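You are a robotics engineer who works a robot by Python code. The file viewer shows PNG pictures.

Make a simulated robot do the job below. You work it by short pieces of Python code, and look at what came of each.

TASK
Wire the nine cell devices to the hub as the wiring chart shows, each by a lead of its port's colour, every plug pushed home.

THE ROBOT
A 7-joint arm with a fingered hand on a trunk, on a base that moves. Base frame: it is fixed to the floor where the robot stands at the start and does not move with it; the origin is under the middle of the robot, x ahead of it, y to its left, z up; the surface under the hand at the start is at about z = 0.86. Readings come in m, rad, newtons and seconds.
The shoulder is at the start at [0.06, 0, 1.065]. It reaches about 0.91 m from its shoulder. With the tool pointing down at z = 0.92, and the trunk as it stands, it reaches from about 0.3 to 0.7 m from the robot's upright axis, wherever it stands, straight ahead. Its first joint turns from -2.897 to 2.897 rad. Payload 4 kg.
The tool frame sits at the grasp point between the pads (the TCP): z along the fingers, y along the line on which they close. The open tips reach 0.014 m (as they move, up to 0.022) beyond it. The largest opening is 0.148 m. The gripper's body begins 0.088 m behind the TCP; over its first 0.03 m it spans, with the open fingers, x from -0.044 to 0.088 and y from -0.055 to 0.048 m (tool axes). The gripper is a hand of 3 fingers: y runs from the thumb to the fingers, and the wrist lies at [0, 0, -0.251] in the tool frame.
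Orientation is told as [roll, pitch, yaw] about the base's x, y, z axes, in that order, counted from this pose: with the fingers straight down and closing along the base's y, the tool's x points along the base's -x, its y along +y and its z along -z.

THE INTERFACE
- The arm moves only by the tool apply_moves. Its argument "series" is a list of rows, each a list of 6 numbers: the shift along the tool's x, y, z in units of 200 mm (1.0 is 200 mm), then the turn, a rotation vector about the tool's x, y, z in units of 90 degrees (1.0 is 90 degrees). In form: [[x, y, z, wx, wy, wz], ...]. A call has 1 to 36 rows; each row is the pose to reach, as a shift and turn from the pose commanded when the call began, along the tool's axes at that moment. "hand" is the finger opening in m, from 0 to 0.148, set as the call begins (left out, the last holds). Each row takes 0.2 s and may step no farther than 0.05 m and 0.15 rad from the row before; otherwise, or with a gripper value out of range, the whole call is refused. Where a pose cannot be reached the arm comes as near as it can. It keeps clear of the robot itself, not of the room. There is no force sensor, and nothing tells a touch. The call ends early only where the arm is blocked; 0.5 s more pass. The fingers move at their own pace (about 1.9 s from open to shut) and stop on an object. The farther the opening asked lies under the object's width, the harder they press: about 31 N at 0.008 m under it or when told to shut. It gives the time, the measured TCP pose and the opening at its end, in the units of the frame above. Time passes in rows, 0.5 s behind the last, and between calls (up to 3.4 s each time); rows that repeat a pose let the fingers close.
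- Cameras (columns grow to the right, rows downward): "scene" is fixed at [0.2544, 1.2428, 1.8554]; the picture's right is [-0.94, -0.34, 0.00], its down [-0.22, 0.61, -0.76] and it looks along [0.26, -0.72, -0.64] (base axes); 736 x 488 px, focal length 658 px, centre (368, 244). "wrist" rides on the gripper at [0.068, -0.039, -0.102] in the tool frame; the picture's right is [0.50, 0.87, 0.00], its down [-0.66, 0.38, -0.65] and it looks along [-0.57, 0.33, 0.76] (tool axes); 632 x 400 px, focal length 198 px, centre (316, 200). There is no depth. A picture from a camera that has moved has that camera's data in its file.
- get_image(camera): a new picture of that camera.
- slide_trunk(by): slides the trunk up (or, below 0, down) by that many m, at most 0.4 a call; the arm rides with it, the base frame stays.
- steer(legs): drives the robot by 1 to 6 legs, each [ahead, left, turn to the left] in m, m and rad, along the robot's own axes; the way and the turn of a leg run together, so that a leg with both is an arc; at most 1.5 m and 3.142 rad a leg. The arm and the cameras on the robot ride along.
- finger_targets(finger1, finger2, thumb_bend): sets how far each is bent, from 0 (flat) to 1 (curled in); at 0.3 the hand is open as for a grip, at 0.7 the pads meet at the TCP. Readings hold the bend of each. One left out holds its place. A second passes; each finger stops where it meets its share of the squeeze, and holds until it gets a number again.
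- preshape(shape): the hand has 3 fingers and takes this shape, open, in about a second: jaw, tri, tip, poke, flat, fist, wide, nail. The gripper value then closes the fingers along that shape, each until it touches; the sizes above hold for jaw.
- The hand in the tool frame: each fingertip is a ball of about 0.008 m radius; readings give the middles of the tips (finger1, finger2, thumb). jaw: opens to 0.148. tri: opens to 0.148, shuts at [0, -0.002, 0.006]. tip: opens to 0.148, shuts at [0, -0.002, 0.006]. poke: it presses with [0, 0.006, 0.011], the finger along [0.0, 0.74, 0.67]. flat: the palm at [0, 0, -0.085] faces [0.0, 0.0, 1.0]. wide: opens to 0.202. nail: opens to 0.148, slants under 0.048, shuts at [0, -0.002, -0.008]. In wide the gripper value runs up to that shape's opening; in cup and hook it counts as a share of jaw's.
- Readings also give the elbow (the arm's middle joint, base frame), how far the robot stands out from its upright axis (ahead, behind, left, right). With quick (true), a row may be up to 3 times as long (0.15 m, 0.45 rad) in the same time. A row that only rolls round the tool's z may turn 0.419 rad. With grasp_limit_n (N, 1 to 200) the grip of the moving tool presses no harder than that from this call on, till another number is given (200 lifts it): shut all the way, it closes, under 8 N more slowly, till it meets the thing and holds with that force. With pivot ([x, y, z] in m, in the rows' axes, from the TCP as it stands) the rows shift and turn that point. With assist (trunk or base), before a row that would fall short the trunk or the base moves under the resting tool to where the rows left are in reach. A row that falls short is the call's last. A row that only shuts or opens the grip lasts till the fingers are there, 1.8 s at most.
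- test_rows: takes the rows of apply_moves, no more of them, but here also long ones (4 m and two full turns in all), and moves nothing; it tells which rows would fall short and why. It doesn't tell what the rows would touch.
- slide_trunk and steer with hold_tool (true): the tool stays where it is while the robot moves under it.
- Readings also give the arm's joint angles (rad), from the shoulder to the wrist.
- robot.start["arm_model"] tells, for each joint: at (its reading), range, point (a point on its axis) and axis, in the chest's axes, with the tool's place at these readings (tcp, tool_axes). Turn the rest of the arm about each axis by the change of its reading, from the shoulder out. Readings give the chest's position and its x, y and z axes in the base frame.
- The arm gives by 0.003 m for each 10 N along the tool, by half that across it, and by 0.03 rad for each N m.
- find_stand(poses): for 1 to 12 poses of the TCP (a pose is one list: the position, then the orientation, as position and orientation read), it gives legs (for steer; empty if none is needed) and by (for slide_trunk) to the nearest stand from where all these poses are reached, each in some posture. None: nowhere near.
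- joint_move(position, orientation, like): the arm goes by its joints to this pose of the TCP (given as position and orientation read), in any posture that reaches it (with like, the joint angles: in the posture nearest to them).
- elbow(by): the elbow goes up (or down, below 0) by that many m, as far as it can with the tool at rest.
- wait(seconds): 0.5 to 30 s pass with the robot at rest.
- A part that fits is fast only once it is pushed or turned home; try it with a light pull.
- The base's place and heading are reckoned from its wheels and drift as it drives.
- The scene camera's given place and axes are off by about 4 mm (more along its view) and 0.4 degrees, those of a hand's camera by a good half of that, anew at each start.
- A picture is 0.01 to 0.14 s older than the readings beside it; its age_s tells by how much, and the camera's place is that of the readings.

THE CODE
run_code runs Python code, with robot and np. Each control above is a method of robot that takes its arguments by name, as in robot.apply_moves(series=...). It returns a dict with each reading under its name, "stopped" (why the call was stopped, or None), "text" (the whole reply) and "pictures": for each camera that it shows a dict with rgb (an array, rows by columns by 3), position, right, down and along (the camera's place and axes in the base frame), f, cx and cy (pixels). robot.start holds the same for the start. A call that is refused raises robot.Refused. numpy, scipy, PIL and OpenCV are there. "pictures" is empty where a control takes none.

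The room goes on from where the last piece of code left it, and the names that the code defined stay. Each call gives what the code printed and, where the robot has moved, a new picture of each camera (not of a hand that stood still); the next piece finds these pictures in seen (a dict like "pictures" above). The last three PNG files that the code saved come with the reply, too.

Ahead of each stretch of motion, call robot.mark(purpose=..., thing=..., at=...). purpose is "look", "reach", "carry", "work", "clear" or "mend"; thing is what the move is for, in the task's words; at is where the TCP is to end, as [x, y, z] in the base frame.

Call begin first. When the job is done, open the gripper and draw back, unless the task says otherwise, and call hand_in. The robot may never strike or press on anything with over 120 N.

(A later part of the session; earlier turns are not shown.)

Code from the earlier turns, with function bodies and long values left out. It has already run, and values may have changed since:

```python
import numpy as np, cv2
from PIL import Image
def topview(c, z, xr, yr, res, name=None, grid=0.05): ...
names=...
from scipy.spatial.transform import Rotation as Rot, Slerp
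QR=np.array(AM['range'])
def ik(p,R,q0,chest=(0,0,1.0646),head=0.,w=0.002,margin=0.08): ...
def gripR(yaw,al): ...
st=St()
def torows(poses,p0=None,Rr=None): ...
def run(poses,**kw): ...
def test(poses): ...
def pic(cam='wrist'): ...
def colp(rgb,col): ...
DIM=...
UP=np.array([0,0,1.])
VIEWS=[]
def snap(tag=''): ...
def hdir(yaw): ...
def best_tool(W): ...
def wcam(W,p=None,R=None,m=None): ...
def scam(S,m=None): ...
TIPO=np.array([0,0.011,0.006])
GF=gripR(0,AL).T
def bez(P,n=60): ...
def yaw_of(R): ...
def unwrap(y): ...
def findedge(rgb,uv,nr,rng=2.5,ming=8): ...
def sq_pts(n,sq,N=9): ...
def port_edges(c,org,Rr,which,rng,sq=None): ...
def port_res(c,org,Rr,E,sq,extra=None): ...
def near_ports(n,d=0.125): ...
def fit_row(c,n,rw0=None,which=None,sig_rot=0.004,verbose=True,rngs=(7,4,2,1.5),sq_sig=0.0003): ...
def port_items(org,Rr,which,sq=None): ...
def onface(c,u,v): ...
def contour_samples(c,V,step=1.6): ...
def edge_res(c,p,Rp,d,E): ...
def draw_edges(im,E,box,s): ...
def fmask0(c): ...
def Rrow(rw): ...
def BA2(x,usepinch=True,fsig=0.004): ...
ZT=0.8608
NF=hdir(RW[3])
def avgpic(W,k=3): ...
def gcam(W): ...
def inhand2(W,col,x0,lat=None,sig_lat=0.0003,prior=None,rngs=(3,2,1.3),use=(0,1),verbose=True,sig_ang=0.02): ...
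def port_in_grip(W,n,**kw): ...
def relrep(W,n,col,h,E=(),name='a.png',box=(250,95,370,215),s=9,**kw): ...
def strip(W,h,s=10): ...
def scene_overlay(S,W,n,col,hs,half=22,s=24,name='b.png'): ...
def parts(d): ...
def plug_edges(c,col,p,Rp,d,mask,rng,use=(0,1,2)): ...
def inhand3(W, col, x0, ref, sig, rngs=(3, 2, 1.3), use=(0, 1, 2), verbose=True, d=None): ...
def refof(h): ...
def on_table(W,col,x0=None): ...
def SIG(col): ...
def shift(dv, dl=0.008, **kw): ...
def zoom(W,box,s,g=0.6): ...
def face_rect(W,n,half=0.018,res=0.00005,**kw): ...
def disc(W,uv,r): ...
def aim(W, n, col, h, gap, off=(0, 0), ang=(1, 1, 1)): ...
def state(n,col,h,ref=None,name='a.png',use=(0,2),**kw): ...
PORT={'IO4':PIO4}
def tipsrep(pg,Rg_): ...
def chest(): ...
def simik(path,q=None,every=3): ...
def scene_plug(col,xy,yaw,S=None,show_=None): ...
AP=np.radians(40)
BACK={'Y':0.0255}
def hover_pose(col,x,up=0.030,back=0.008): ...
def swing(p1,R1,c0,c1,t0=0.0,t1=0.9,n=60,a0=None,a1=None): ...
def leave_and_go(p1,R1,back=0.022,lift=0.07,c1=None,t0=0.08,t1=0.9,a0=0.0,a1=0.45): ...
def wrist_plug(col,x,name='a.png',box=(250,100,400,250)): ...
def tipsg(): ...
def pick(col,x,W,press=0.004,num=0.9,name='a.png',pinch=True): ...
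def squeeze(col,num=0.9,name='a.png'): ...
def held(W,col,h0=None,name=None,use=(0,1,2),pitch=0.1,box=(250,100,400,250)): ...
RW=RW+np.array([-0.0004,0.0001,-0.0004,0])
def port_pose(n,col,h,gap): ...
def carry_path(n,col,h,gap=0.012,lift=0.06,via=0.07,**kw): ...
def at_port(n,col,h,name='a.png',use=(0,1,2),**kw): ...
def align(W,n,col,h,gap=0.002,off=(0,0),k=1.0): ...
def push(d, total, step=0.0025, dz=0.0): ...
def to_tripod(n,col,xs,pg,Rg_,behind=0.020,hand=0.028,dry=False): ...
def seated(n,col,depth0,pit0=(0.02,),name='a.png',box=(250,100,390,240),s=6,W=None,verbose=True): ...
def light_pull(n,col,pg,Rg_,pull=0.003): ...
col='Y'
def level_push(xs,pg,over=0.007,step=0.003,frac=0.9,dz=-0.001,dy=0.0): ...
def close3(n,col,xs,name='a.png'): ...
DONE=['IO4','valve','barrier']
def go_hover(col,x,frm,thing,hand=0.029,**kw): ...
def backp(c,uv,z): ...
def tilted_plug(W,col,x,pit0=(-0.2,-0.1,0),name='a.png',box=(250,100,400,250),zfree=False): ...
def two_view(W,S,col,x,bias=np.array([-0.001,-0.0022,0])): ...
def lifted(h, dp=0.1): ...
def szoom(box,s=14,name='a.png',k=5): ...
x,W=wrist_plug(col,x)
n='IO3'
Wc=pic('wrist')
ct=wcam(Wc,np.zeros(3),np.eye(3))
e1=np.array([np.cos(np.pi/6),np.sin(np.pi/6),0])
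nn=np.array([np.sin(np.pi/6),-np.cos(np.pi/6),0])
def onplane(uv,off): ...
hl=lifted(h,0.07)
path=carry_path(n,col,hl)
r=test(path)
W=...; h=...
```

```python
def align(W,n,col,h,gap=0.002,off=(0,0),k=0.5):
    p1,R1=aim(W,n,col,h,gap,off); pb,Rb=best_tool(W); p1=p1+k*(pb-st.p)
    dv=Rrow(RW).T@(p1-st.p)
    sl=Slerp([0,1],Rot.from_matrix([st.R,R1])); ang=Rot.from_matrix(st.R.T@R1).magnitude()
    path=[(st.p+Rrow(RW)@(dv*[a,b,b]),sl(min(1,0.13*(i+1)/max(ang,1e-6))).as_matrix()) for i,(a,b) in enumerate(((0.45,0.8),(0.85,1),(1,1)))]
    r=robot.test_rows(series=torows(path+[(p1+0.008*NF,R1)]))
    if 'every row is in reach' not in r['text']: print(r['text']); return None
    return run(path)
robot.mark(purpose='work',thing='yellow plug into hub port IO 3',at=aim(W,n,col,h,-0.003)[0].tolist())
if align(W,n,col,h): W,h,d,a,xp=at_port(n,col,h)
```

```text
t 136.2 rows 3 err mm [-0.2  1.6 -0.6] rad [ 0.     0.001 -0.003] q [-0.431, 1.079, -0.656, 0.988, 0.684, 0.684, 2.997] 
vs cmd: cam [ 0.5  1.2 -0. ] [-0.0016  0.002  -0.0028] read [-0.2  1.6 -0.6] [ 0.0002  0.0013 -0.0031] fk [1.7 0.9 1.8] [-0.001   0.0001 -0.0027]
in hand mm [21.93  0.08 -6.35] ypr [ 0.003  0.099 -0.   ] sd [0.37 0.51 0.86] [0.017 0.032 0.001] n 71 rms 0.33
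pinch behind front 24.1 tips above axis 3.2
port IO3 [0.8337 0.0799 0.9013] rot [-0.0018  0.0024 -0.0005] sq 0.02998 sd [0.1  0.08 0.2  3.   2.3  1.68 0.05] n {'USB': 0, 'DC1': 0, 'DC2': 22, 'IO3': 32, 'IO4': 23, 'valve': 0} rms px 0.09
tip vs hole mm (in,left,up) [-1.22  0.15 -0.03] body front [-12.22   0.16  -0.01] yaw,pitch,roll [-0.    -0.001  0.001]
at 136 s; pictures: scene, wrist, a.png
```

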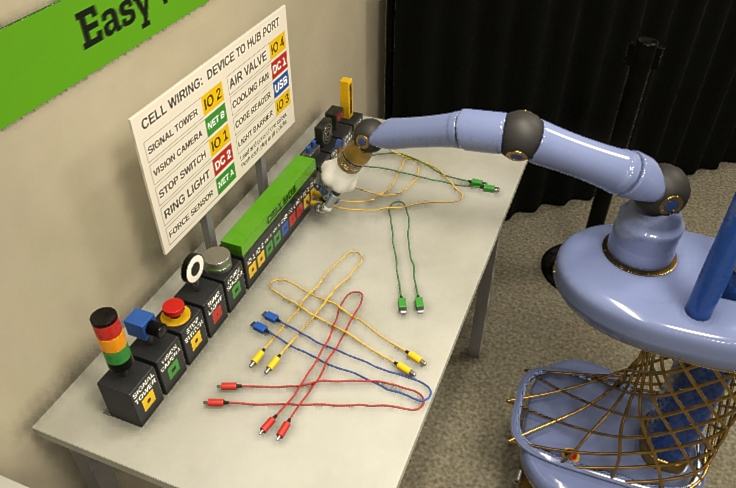

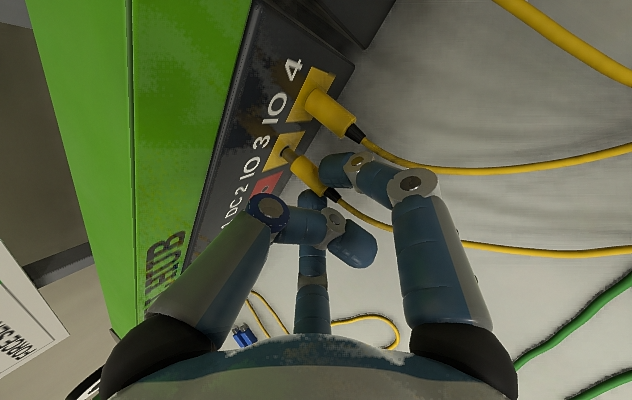

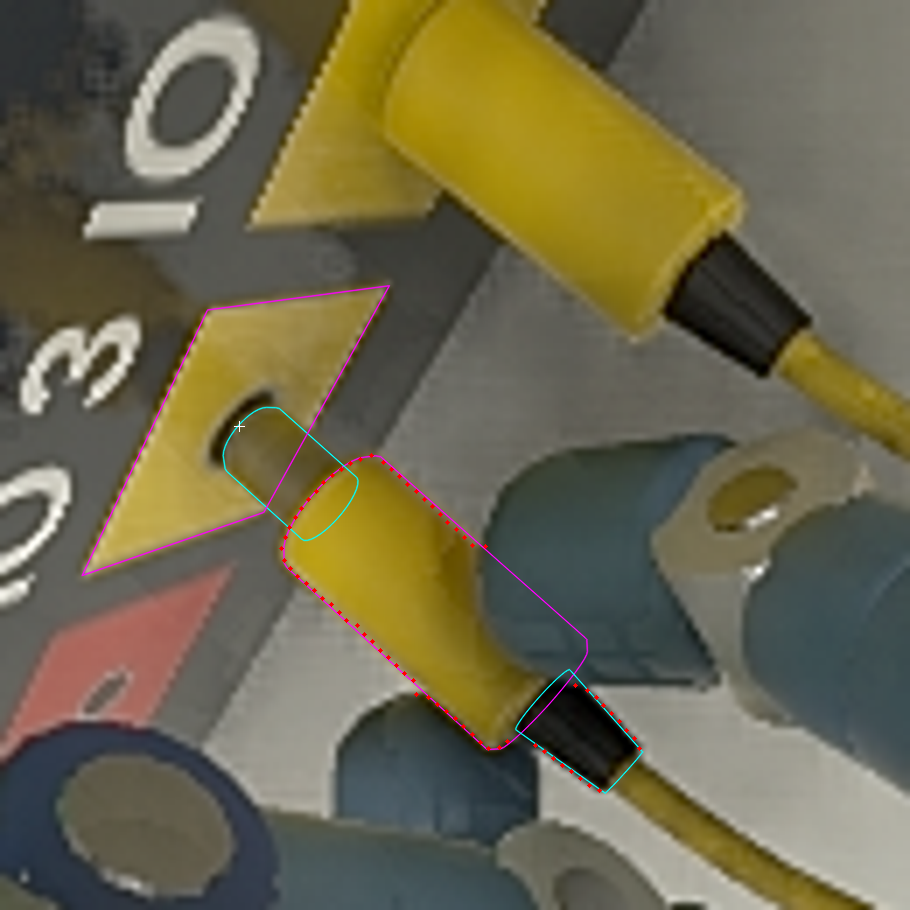

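```python
push(d*[1,0.85,0.85],-d[0]+0.0055); W,h2,d2,a2=state(n,col,h+[-0.0015,0,0,0,0,0],box=(250,90,380,220),s=7)
```

```text
t 137.2 rows 4 err mm [0.  1.9 0.5] rad [-0.002  0.004 -0.001] q [-0.415, 1.103, -0.661, 0.935, 0.681, 0.712, 3.014] 
in hand mm [20.39 -0.1  -6.69] ypr [ 0.01   0.106 -0.   ] sd [0.3  0.47 0.77] [0.019 0.033 0.001] n 72 rms 0.33
hand vs port [-27.84  -0.03   8.85] minus command [-1.88  1.53  0.5 ] tips [[-2.3, -12.4, -6.9], [-4.2, 12.2, -6.5]] [0.68, 0.68, 1.0]
tip vs hole mm (in,left,up) [ 2.75 -0.15  0.11] body front [-8.25 -0.22  0.08] yaw,pitch,roll [0.006 0.003 0.001]
at 137 s; pictures: scene, wrist, a.png
```

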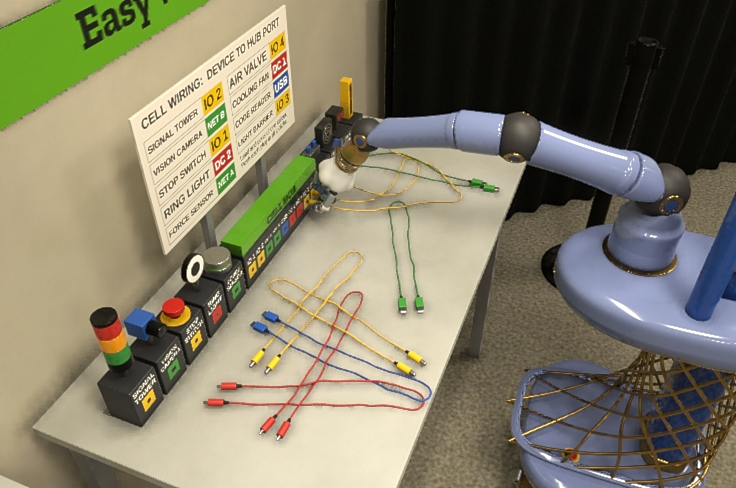

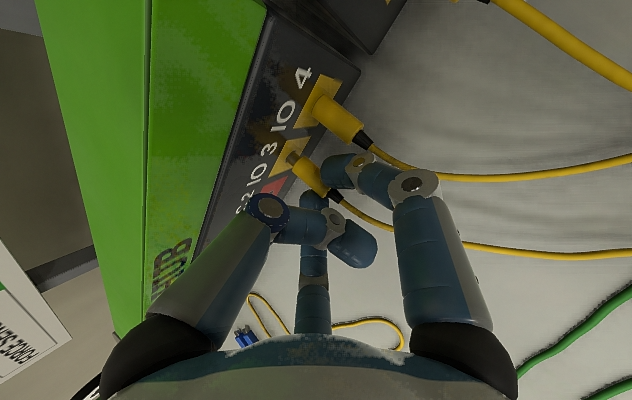

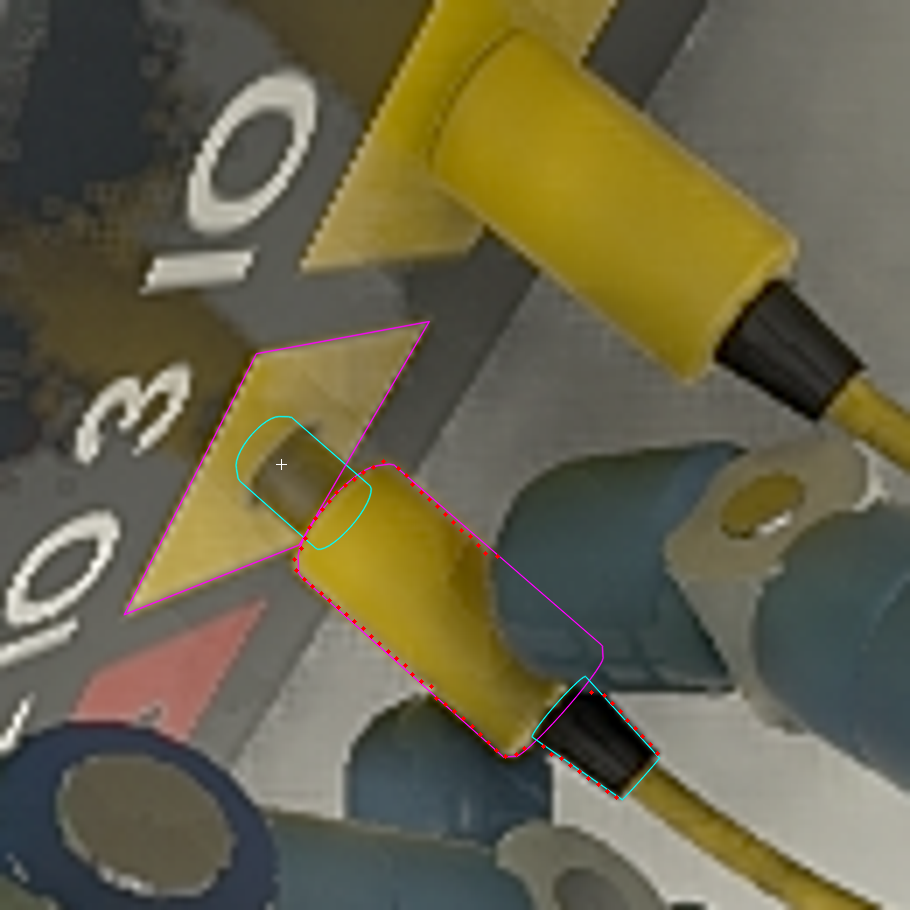

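```python
run([(st.p+NF*0.0014,st.R)]); W,h3,d3,a3=state(n,col,h2,name=None)
def regrip(n,col,depth,rel=0.635,hand=0.028,**kw):
    st.last=robot.finger_targets(finger1=rel,finger2=rel)
    xs,W,(pg,Rg_)=seated(n,col,[depth-0.0007,depth+0.0003],[0.02,0.12])
    if depth-0.002<xs[0]<depth+0.002 and abs(xs[2])<0.25:
        r=to_tripod(n,col,xs,pg,Rg_,hand=hand,**kw)
        if r is not None:
            xs,W,(pg,Rg_)=seated(n,col,[xs[0]],[xs[2]],name='b.png'); tipsrep(pg,Rg_); return True,xs,pg,Rg_
    return False,xs,pg,Rg_
if d3[0]>0.0025: ok,xs,pg,Rg_=regrip(n,col,d3[0]-DIM[col]['tl'])
```

```text
t 137.9 rows 1 err mm [-0.3  2.7  1.1] rad [ 0.001  0.004 -0.003] q [-0.414, 1.108, -0.661, 0.925, 0.681, 0.714, 3.018] 
in hand mm [20.31 -0.08 -6.74] ypr [ 0.014  0.111 -0.   ] sd [0.3  0.47 0.77] [0.019 0.033 0.001] n 71 rms 0.38
hand vs port [-26.23  -0.16   8.85] minus command [-1.68  1.39  0.5 ] tips [[-3.0, -12.0, -6.5], [-4.2, 12.2, -6.5]] [0.68, 0.68, 1.0]
tip vs hole mm (in,left,up) [ 4.27 -0.2   0.15] body front [-6.72 -0.31  0.06] yaw,pitch,roll [0.01  0.008 0.003]
IO3 body front to plate mm -6.1 yaw,pitch [-0.021  0.072] n 87 score 61.1 | hand vs port [-25.35  -0.13   8.52] minus command [-0.8  1.4  0.2]
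every row is in reach
fingertips at the last pose, as now bent (base frame): [[0.819, 0.062, 0.889], [0.819, 0.098, 0.889], [0.772, 0.082, 0.886]]
t 141.2 rows 10 err mm [0.7 0.3 0.1] rad [-0.003  0.004 -0.003] q [0.044, 1.0, 0.318, 1.567, 0.363, -0.737, 2.66] 
IO3 body front to plate mm -5.71 yaw,pitch [0.008 0.014] n 63 score 47.9 | hand vs port [-30.61  -0.2   -0.05] minus command [0.3 0.6 0.1]
tips vs port [[-28.0, -18.3, -11.2], [-28.3, 18.8, -12.1], [-18.0, 0.9, 19.3]] [0.63, 0.62, 0.63] 0.0279
at 141 s; pictures: scene, wrist, a.png, b.png
```

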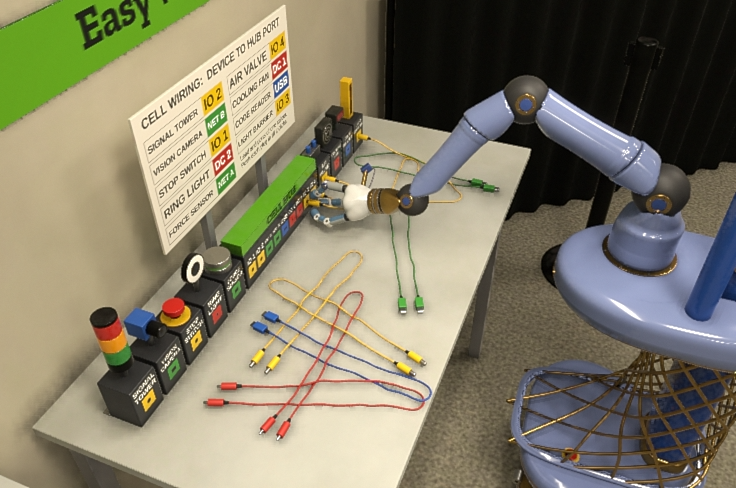

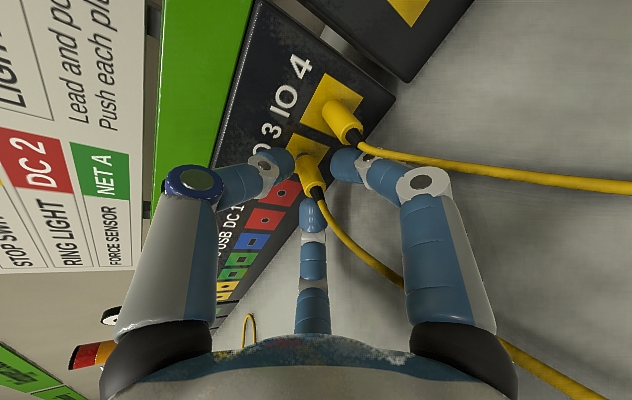

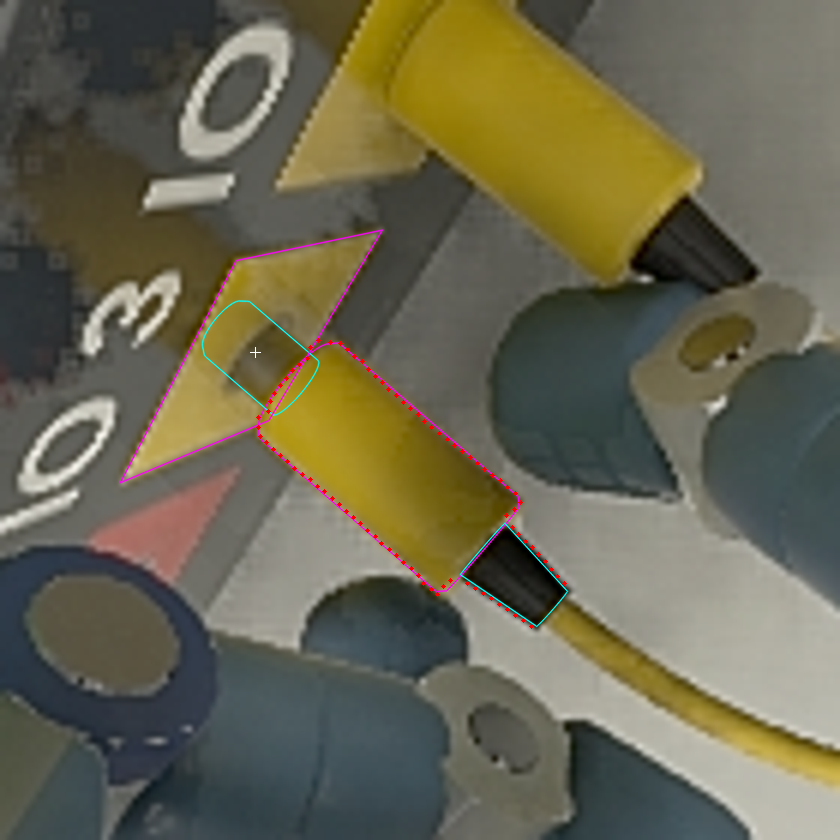

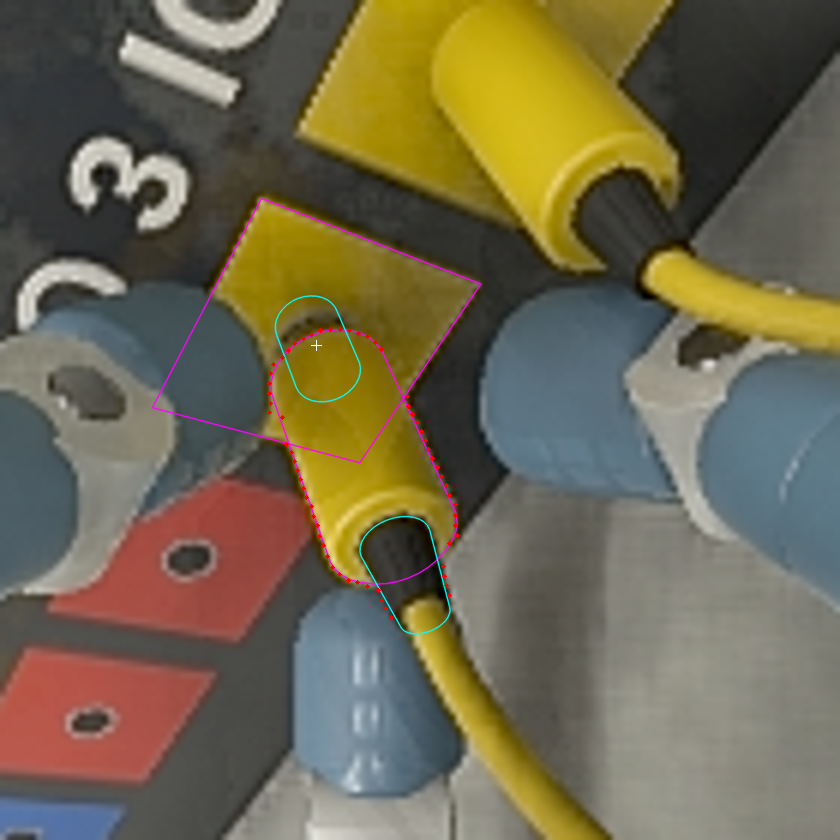

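```python
def finish(n,col,xs,label,over=0.007,wmax=0.016,dz=-0.001):
    robot.mark(purpose='work',thing='push the plug home in %s'%label,at=(st.p+NF*(0.001-xs[0])).tolist())
    xs,pg,Rg_=close3(n,col,xs,name=None)
    if st.last['width']>wmax: print('grip too wide'); return False,xs,pg,Rg_
    level_push(xs,pg,over=over,dz=dz)
    xs,W,(pg,Rg_)=seated(n,col,[-0.005,-0.0025,0],[0.02],name='b.png'); tipsrep(pg,Rg_)
    if xs[0]<-0.0012: print('not home yet'); return False,xs,pg,Rg_
    robot.mark(purpose='work',thing='light pull on the plug in %s'%label,at=(st.p-NF*0.008).tolist())
    xs,pg,Rg_=light_pull(n,col,pg,Rg_)
    return xs[0]>-0.0012,xs,pg,Rg_
ok,xs,pg,Rg_=finish(n,col,xs,'hub port IO 3'); print(ok)
S=pic('scene'); topview(scam(S),0.865,(0.33,0.92),(-0.5,0.8),0.001,'c.png');
```

```text
t 142.6 rows 1 err mm [ 1.  -0.5  0.7] rad [-0.    -0.002  0.001] q [0.047, 1.002, 0.318, 1.564, 0.353, -0.738, 2.667] 
IO3 body front to plate mm -3.23 yaw,pitch [-0.005  0.077] n 31 score 16.8 | hand vs port [-29.33  -0.95   0.81] minus command [ 1.6 -0.1  1. ]
tips vs port [[-25.5, -10.1, -7.0], [-25.7, 10.8, -7.1], [-21.8, -1.1, 9.7]] [0.68, 0.68, 0.68] 0.0073
t 143.8 rows 5 err mm [-4.2  1.   1.2] rad [ 0.002 -0.001  0.002] q [0.04, 0.983, 0.305, 1.524, 0.428, -0.616, 2.608] 
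IO3 body front to plate mm -3.61 yaw,pitch [-0.003  0.051] n 44 score 31.2 | hand vs port [-25.3   -0.52   2.68] minus command [-4.7  0.4  1.8]
tips vs port [[-22.0, -9.7, -5.4], [-22.4, 9.0, -5.9], [-18.3, -0.3, 8.9]] [0.68, 0.67, 0.68] 0.0081
not home yet
False
at 144 s; pictures: scene, wrist, b.png, c.png
```

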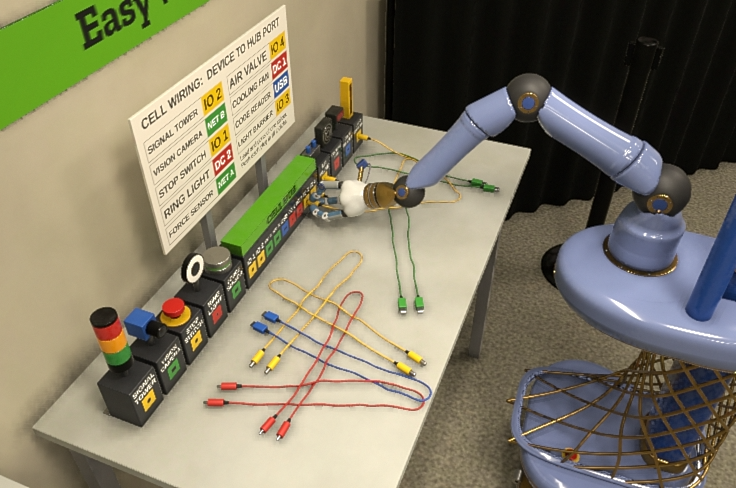

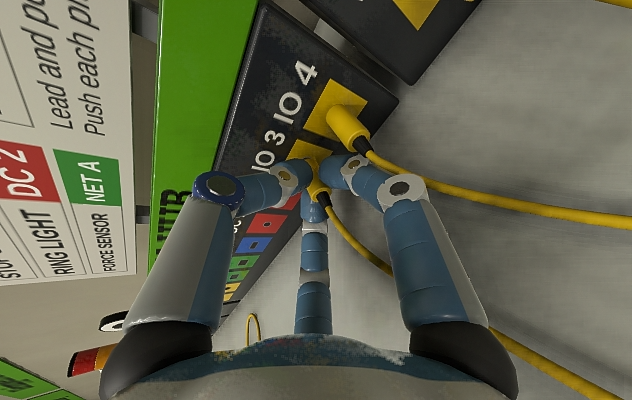

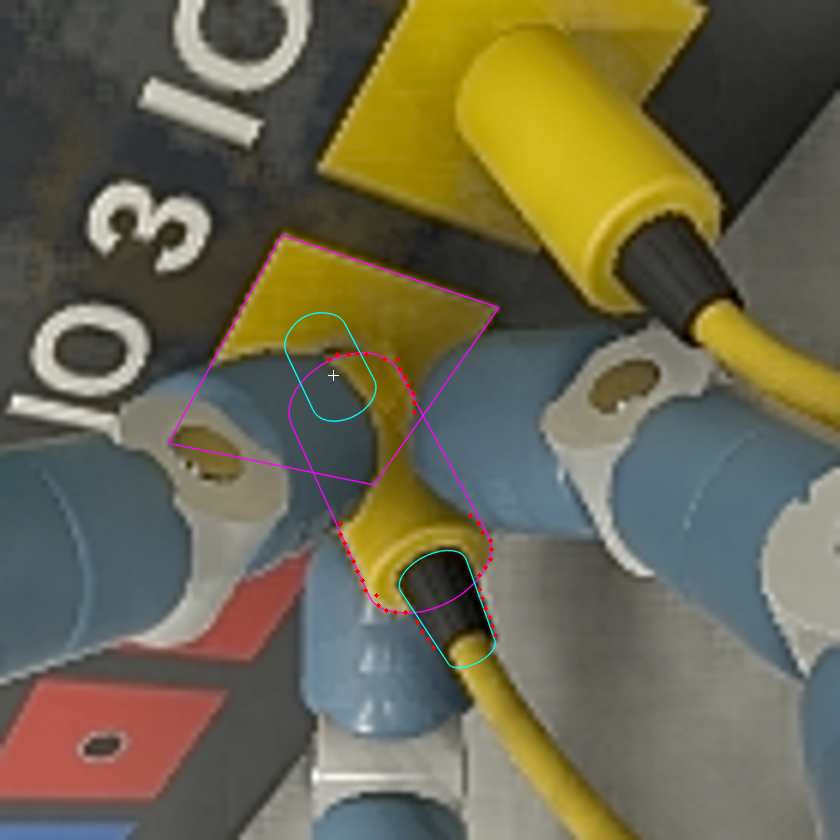

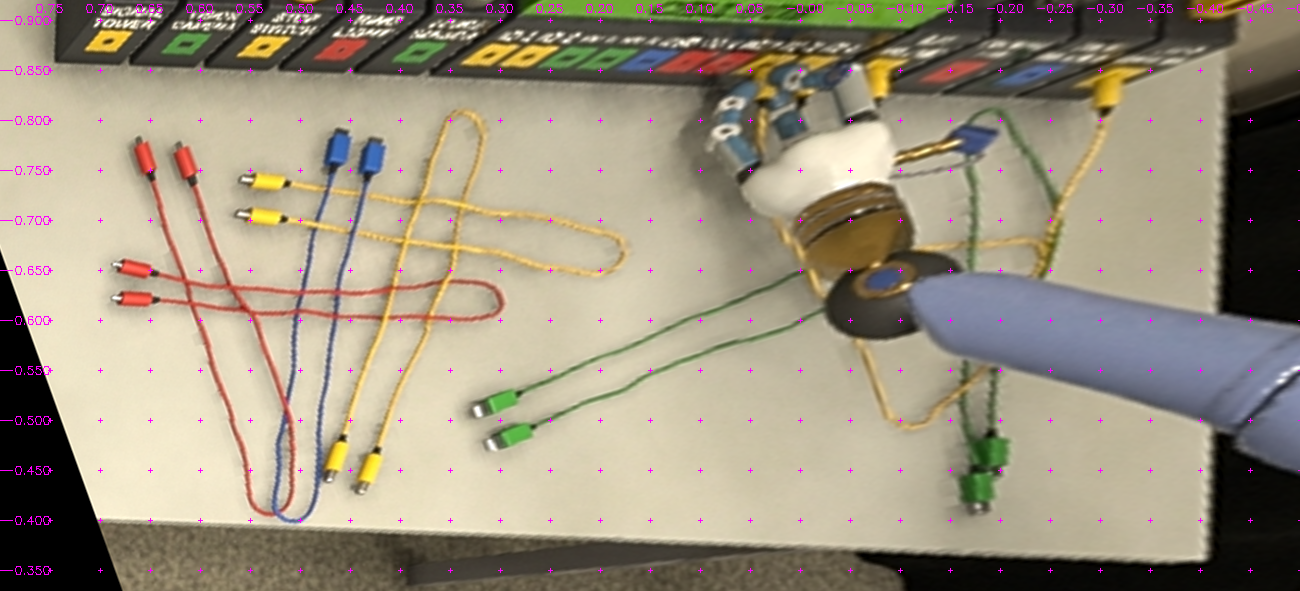

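```python
def more(n,col,dx=0.004,dz=-0.001,label=''):
    run([(st.p+Rrow(RW)@np.array([dx,0,dz])*t,st.R) for t in(0.55,1)])
    xs,W,(pg,Rg_)=seated(n,col,[-0.004,-0.002,0],[0.02],name='b.png'); tipsrep(pg,Rg_)
    if xs[0]<-0.0012: print('not home yet'); return False,xs,pg,Rg_
    robot.mark(purpose='work',thing='light pull on the plug in %s'%label,at=(st.p-NF*0.008).tolist())
    xs,pg,Rg_=light_pull(n,col,pg,Rg_)
    return xs[0]>-0.0012,xs,pg,Rg_
ok,xs,pg,Rg_=more(n,col,0.004,-0.001,'hub port IO 3'); print(ok)
```

```text
t 144.5 rows 2 err mm [-3.5  0.2  2.3] rad [ 0.001 -0.003  0.001] q [0.037, 0.991, 0.304, 1.504, 0.433, -0.607, 2.601] 
IO3 body front to plate mm 0.19 yaw,pitch [0.002 0.048] n 39 score 29.6 | hand vs port [-21.22  -0.54   2.79] minus command [-4.7  0.4  3. ]
tips vs port [[-17.9, -9.7, -5.3], [-18.3, 9.0, -5.8], [-14.2, -0.3, 9.0]] [0.68, 0.67, 0.68] 0.0082
t 145.0 rows 2 err mm [ 2.3 -0.1  1.2] rad [ 0.001 -0.005  0.001] q [0.04, 0.984, 0.307, 1.518, 0.429, -0.618, 2.606] 
IO3 body front to plate mm 0.16 yaw,pitch [-0.001  0.043] n 38 score 27.5 | hand vs port [-22.04  -0.57   2.69] minus command [2.2 0.1 1.1]
tips vs port [[-18.7, -9.7, -5.4], [-19.3, 10.1, -6.1], [-14.9, -0.6, 10.9]] [0.68, 0.67, 0.68] 0.0081
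True
at 145 s; pictures: scene, wrist, b.png, a.png
```

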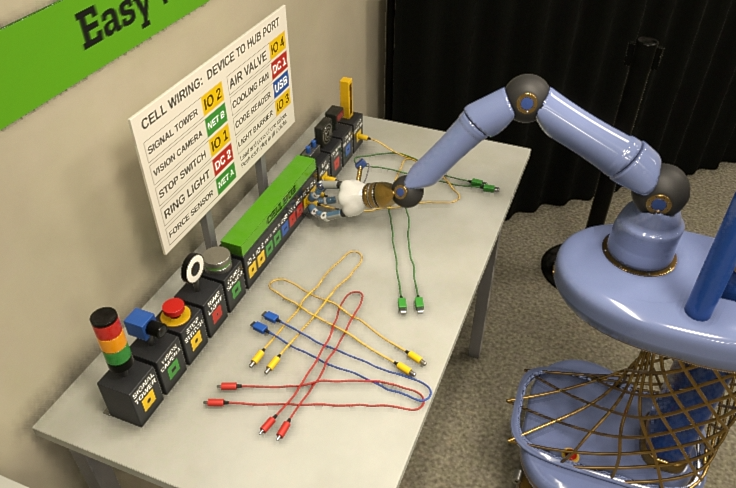

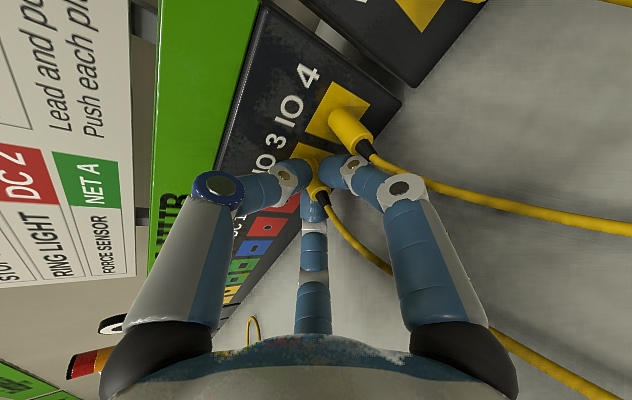

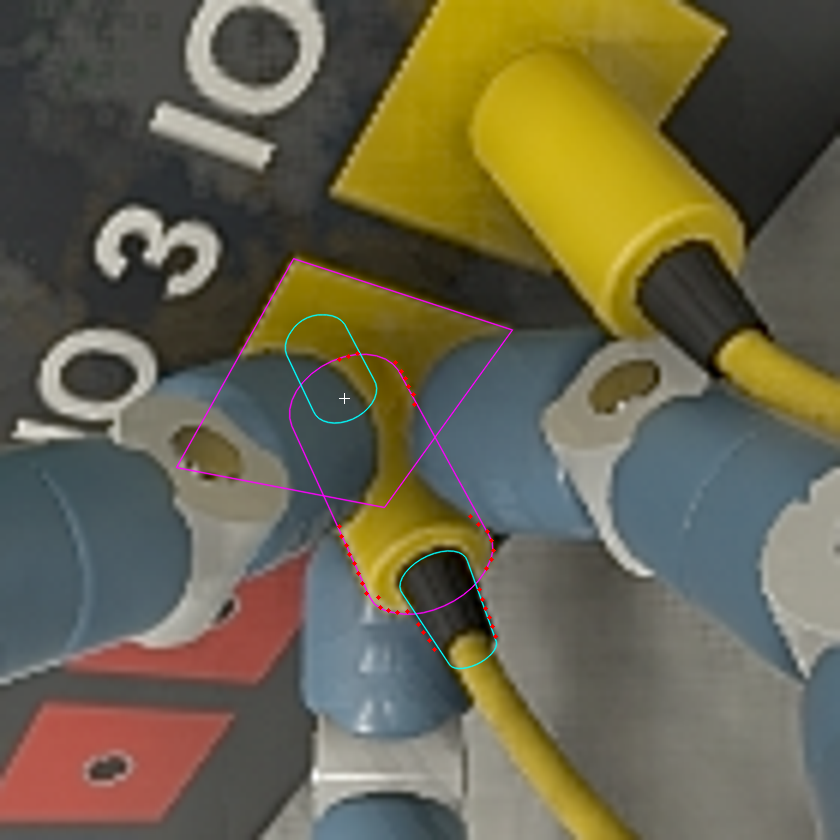

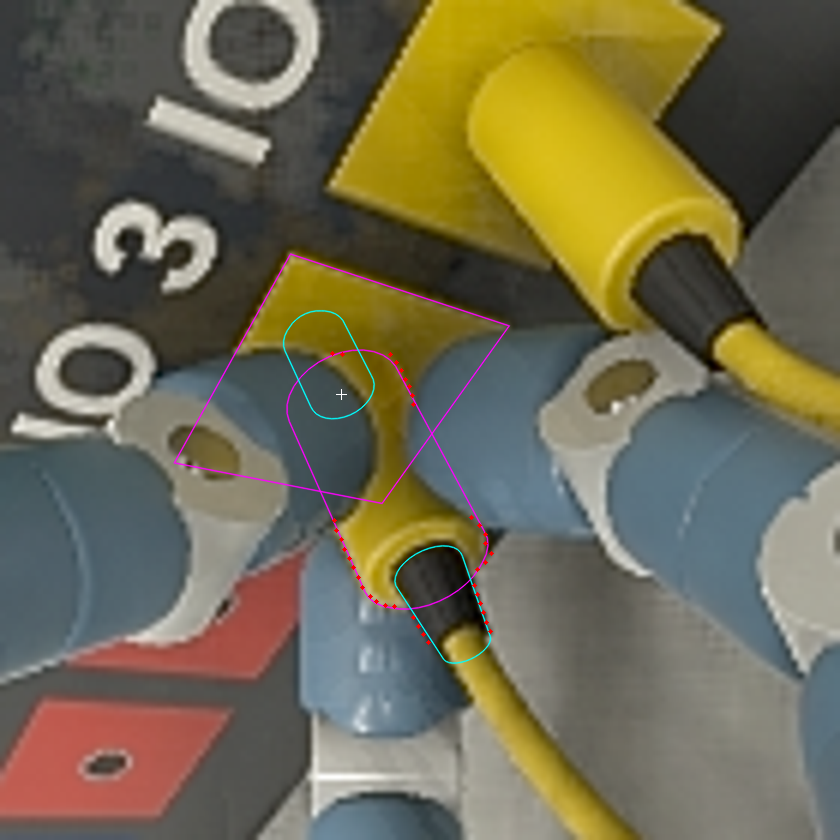

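```python
DONE.append('IO3')
S=szoom((195,240,445,445),6,'a.png',k=10)
print([(j['range']) for j in robot.start['arm_model']['joints']] if 'joints' in robot.start['arm_model'] else robot.start['arm_model'])
```

```text
{'at': [0.19583, -0.01501, -0.06877, 1.35228, -0.00122, 1.80432, -1.83574], 'range': [[-2.86234, 2.86234], [-1.46608, 2.05949], [-2.56563, 2.56563], [0.03491, 2.56563], [-2.86234, 2.86234], [-2.00713, 2.00713], [-3.00197, 3.00197]], 'point': [[0.06, 0.0, -0.1617], [0.06, -0.0001, 0.0002], [0.0585, 0.0002, 0.1012], [0.0902, -0.0086, 0.3373], [0.1793, -0.0328, 0.3968], [0.3857, -0.0888, 0.4477], [0.3857, -0.0888, 0.3777]], 'axis': [[0.0, 0.0001, -1.0], [0.1945, 0.9809, 0.0001], [-0.0148, 0.0029, 0.9999], [0.2614, 0.9652, 0.0011], [0.939, -0.2545, 0.2314], [0.2616, 0.9652, 0.0], [0.0001, -0.0001, -1.0]], 'slides': [False, False, False, False, False, False, False], 'tcp': [0.3858, -0.0888, 0.197], 'tool_axes': [[-1.0, -0.0002, -0.0001], [-0.0002, 1.0, -0.0001], [0.0001, -0.0001, -1.0]]}
at 145 s; pictures: a.png
```

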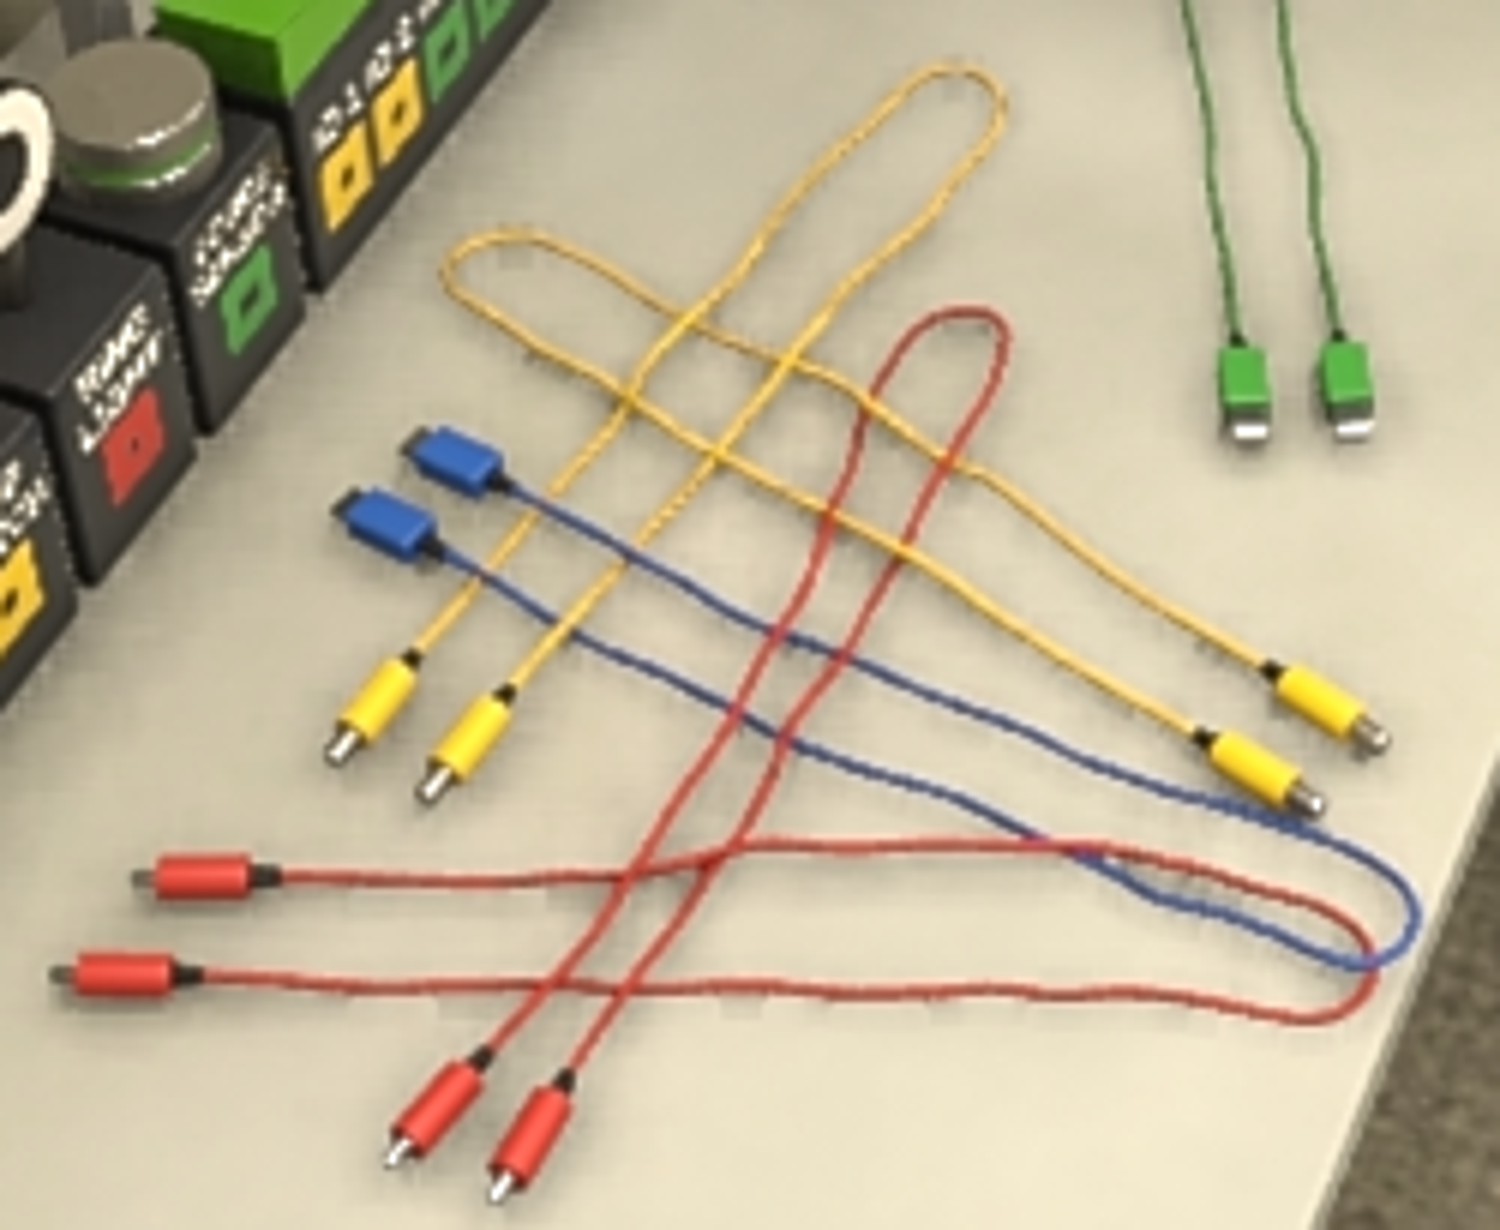

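```python
print(QR)
picks={'B1':(0.782,0.459,0.15),'B2':(0.774,0.425,0.15),'R1a':(0.778,0.656,0.3),'R1b':(0.77,0.614,0.3),'R2a':(0.652,0.674,1.4),'R2b':(0.62,0.674,1.5),'Y1a':(0.738,0.544,1.5),'Y1b':(0.704,0.549,1.5),'Y2a':(0.446,0.463,2.9),'Y2b':(0.436,0.43,2.9),'G1a':(0.513,0.315,1.88),'G1b':(0.48,0.302,1.88),'G2a':(0.42,-0.172,3.2),'G2b':(0.455,-0.19,3.2)}
def reach(p,R,base):
    ch=np.array([base[0],base[1],1.0646]); az=np.arctan2(p[1]-base[1],p[0]-base[0]-0.06); yw=unwrap(yaw_of(R))
    # start with the tool's yaw well inside joint 7's range and turn to the wanted yaw
    y0=max(yw,az+0.8); q=np.array([-az,0.8,0,1.3,0,0.8,np.clip(2.8-(y0-az),-2.5,2.5)])
    for y in np.linspace(y0,yw,6):
        q,e=ik(p,Rot.from_euler('z',y-yw).as_matrix()@R,q,ch,0.,margin=0.02)
    return q,e
for ys in(0.15,0.2,0.3,0.4,0.5):
    base=(0.08,ys); out=[]
    for k,(x_,y_,yw) in picks.items():
        Rg=gripR(yw,AP); p=np.array([x_,y_,ZT+0.005])-0.0255*hdir(yw)-Rg@TIPO; q,e=reach(p,Rg,base); out.append('%s:%s'%(k,'X' if e>0.001 else '%.1f/%.1f'%(q[2],q[3])))
    print(ys,' '.join(out)); out=[]
    for m in names:
        if m in DONE: continue
        Rg=gripR(RW[3],np.radians(32)); p=PORT[m]-0.025*NF+0.009*UP; q,e=reach(p,Rg,base); out.append('%s:%s'%(m,'X' if e>0.001 else '%.1f/%.1f'%(q[2],q[3])))
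    print('   ',' '.join(out))
```

```text
[[-2.86234  2.86234]
 [-1.46608  2.05949]
 [-2.56563  2.56563]
 [ 0.03491  2.56563]
 [-2.86234  2.86234]
 [-2.00713  2.00713]
 [-3.00197  3.00197]]
0.15 B1:-0.7/1.5 B2:-0.6/1.6 R1a:X R1b:X R2a:0.3/1.2 R2b:0.4/1.2 Y1a:0.4/0.9 Y1b:0.4/1.2 Y2a:0.1/1.4 Y2b:0.1/1.5 G1a:0.2/2.0 G1b:0.2/2.1 G2a:-0.3/1.4 G2b:-0.3/1.1
    tower:X vision:X stop:X ring:X force:X IO1:-1.1/1.2 IO2:-0.8/1.3 NETA:-0.6/1.4 NETB:-0.5/1.4 USB:-0.4/1.4 DC1:-0.3/1.5 DC2:-0.3/1.5 fan:0.0/1.2 reader:0.1/1.0
0.2 B1:-0.5/1.6 B2:-0.4/1.7 R1a:X R1b:-0.8/1.2 R2a:0.4/1.3 R2b:0.5/1.4 Y1a:0.4/1.1 Y1b:0.4/1.3 Y2a:0.1/1.5 Y2b:0.1/1.6 G1a:0.2/1.9 G1b:0.2/2.1 G2a:-0.3/1.2 G2b:-0.3/0.9
    tower:X vision:X stop:X ring:X force:-1.3/1.2 IO1:-0.8/1.3 IO2:-0.6/1.4 NETA:-0.5/1.4 NETB:-0.3/1.4 USB:-0.3/1.5 DC1:-0.2/1.5 DC2:-0.2/1.4 fan:0.1/1.1 reader:0.1/0.7
0.3 B1:-0.1/1.7 B2:0.1/1.8 R1a:-0.5/1.4 R1b:-0.4/1.5 R2a:0.6/1.6 R2b:0.6/1.6 Y1a:0.4/1.2 Y1b:0.4/1.4 Y2a:0.1/1.7 Y2b:0.0/1.7 G1a:0.2/1.8 G1b:0.1/1.9 G2a:-0.3/0.6 G2b:X
    tower:X vision:X stop:X ring:-1.0/1.2 force:-0.6/1.3 IO1:-0.4/1.4 IO2:-0.3/1.4 NETA:-0.3/1.4 NETB:-0.2/1.4 USB:-0.1/1.4 DC1:-0.1/1.4 DC2:-0.1/1.3 fan:0.1/0.4 reader:X
0.4 B1:0.2/1.8 B2:0.3/1.9 R1a:-0.2/1.6 R1b:-0.0/1.7 R2a:0.6/1.7 R2b:0.6/1.8 Y1a:0.3/1.2 Y1b:0.4/1.4 Y2a:-0.0/1.7 Y2b:-0.0/1.8 G1a:0.1/1.7 G1b:0.1/1.7 G2a:X G2b:X
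    tower:X vision:X stop:-0.9/1.2 ring:-0.5/1.4 force:-0.3/1.4 IO1:-0.2/1.4 IO2:-0.2/1.4 NETA:-0.1/1.4 NETB:-0.1/1.3 USB:-0.0/1.3 DC1:0.0/1.2 DC2:0.0/1.1 fan:X reader:X
0.5 B1:0.4/1.8 B2:0.4/1.8 R1a:0.2/1.8 R1b:0.3/1.8 R2a:0.5/1.7 R2b:0.4/1.8 Y1a:0.3/1.1 Y1b:0.3/1.3 Y2a:-0.1/1.7 Y2b:-0.1/1.7 G1a:0.1/1.4 G1b:0.1/1.4 G2a:X G2b:X
    tower:-1.4/1.1 vision:-0.8/1.3 stop:-0.4/1.4 ring:-0.3/1.4 force:-0.2/1.4 IO1:-0.1/1.3 IO2:-0.0/1.3 NETA:-0.0/1.2 NETB:0.0/1.1 USB:0.1/1.0 DC1:0.1/0.8 DC2:0.1/0.5 fan:X reader:X
at 145 s; pictures: none, as the robot has not moved
```

```python
S=szoom((455,165,515,205),22,'a.png',k=12)
topview(scam(S),0.868,(0.38,0.58),(-0.28,-0.08),0.00025,'b.png',grid=0.02)
# the best wrist views of green plugs so far
V=VIEWS[-12]
best=[]
for i,V in enumerate(VIEWS):
    g=(colp(V['rgb'][:340,200:420],'G')>0.7).astype(np.uint8); g=cv2.morphologyEx(g,cv2.MORPH_OPEN,np.ones((11,11),np.uint8)); 
    if 100<g.sum()<2500: best.append((i,int(g.sum())))
print(best)
```

```text
[(1, 146), (2, 141), (5, 1110), (6, 1433), (7, 1826), (8, 662), (12, 155), (13, 526), (14, 647), (15, 893), (16, 841), (17, 1367), (18, 1756), (19, 1771), (20, 1626), (21, 1522), (27, 341), (28, 449), (29, 2424), (30, 2492), (31, 2472), (34, 2338), (35, 2401), (36, 2415), (41, 102), (52, 149), (63, 263), (64, 273), (65, 247), (68, 203), (69, 154), (70, 337), (71, 742)]
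at 145 s; pictures: a.png, b.png
```

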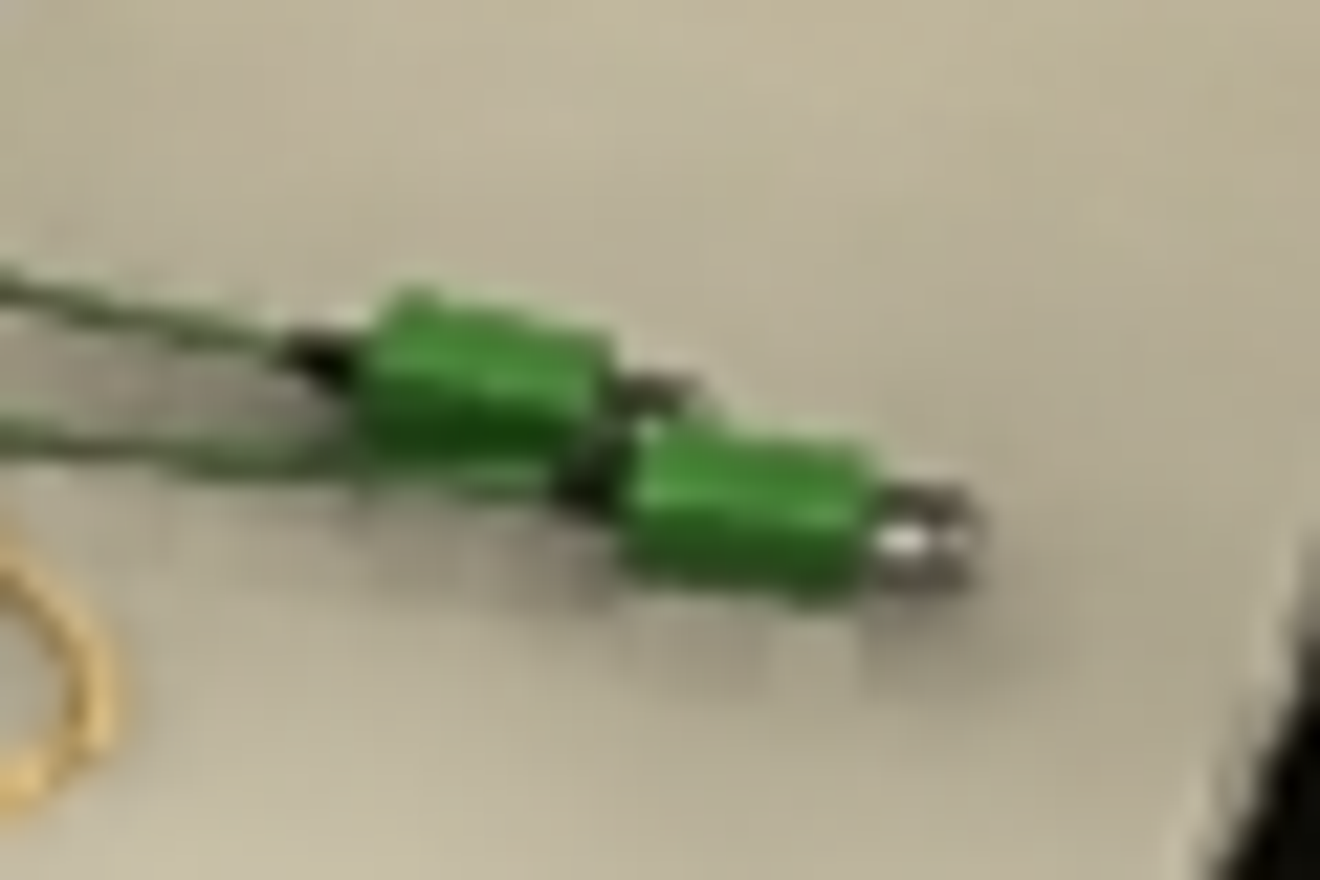

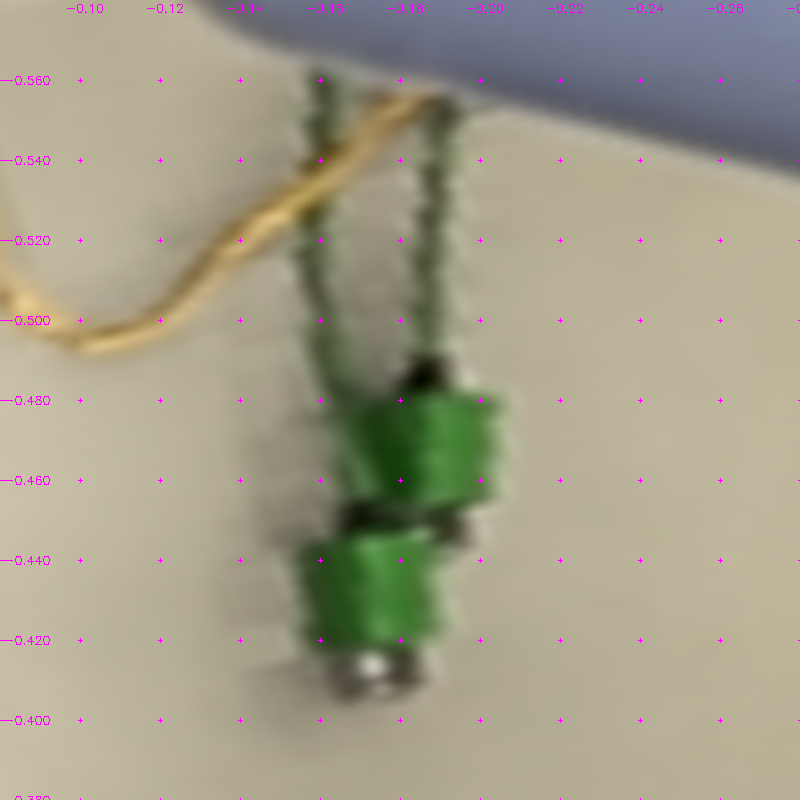

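```python
BACK.update(G=0.0235,R=0.0255,B=0.0235); OPEN=dict(Y=0.029,R=0.028,G=0.035,B=0.036)
col='G'; x=np.array([0.454,-0.186,3.2])
if go_hover(col,x,'hub IO 3',"plug of the green lead for the force sensor",hand=OPEN[col],back=0.028,t0=0.12,t1=0.92):
    W=avgpic(snap(),3); Image.fromarray(W['rgb'][100:260,240:420]).resize((1080,960),Image.BICUBIC).save('a.png'); print((tipsg()*1e3).round(1))
```

```text
31
would fall short: row 23, 24, 25, 26, 27, 28, 29 (row 23: joint 6 at its end (1 is at the shoulder); short by 0.007 m and 0.07 rad; another posture of the arm reaches the last pose; with assist the robot looks for a place from which the rows are in reach)
fingertips at the last pose, as now bent (base frame): [[0.481, -0.174, 0.902], [0.483, -0.195, 0.902], [0.471, -0.185, 0.914]]
0 [ 0.04  0.98  0.31  1.52  0.43 -0.62  2.6 ] 0.0
2 [ 0.05  0.93  0.32  1.65  0.41 -0.69  2.64] 0.0
4 [ 0.13  0.75  0.33  1.76  0.42 -0.43  2.59] 0.0
6 [ 0.46  0.74  0.6   1.77  0.12 -0.16  2.54] 0.0
8 [ 0.73  0.82  0.84  1.7  -0.02  0.16  2.35] 0.0
10 [ 0.85  0.91  0.96  1.58 -0.08  0.48  2.14] 0.0
12 [ 0.88  0.99  1.01  1.43 -0.13  0.8   1.93] 0.0
14 [ 0.87  1.06  1.04  1.26 -0.18  1.09  1.72] 0.0
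16 [ 0.83  1.14  1.06  1.07 -0.23  1.37  1.51] 0.0
18 [ 0.75  1.21  1.06  0.86 -0.29  1.65  1.29] 0.0
20 [ 0.65  1.28  1.03  0.65 -0.38  1.9   1.04] 0.0
22 [ 0.5   1.14  0.42  0.69 -0.    1.93  0.61] 0.0118
24 [ 0.42  1.08  0.21  0.77 -0.    1.93  0.29] 0.0192
26 [ 0.3   1.06 -0.03  0.82 -0.    1.93 -0.05] 0.0135
28 [ 0.22  1.05 -0.15  0.89 -0.08  1.88 -0.32] 0.0
30 [ 0.22  1.   -0.15  1.05 -0.13  1.75 -0.38] 0.0
at 145 s; pictures: scene, wrist
```

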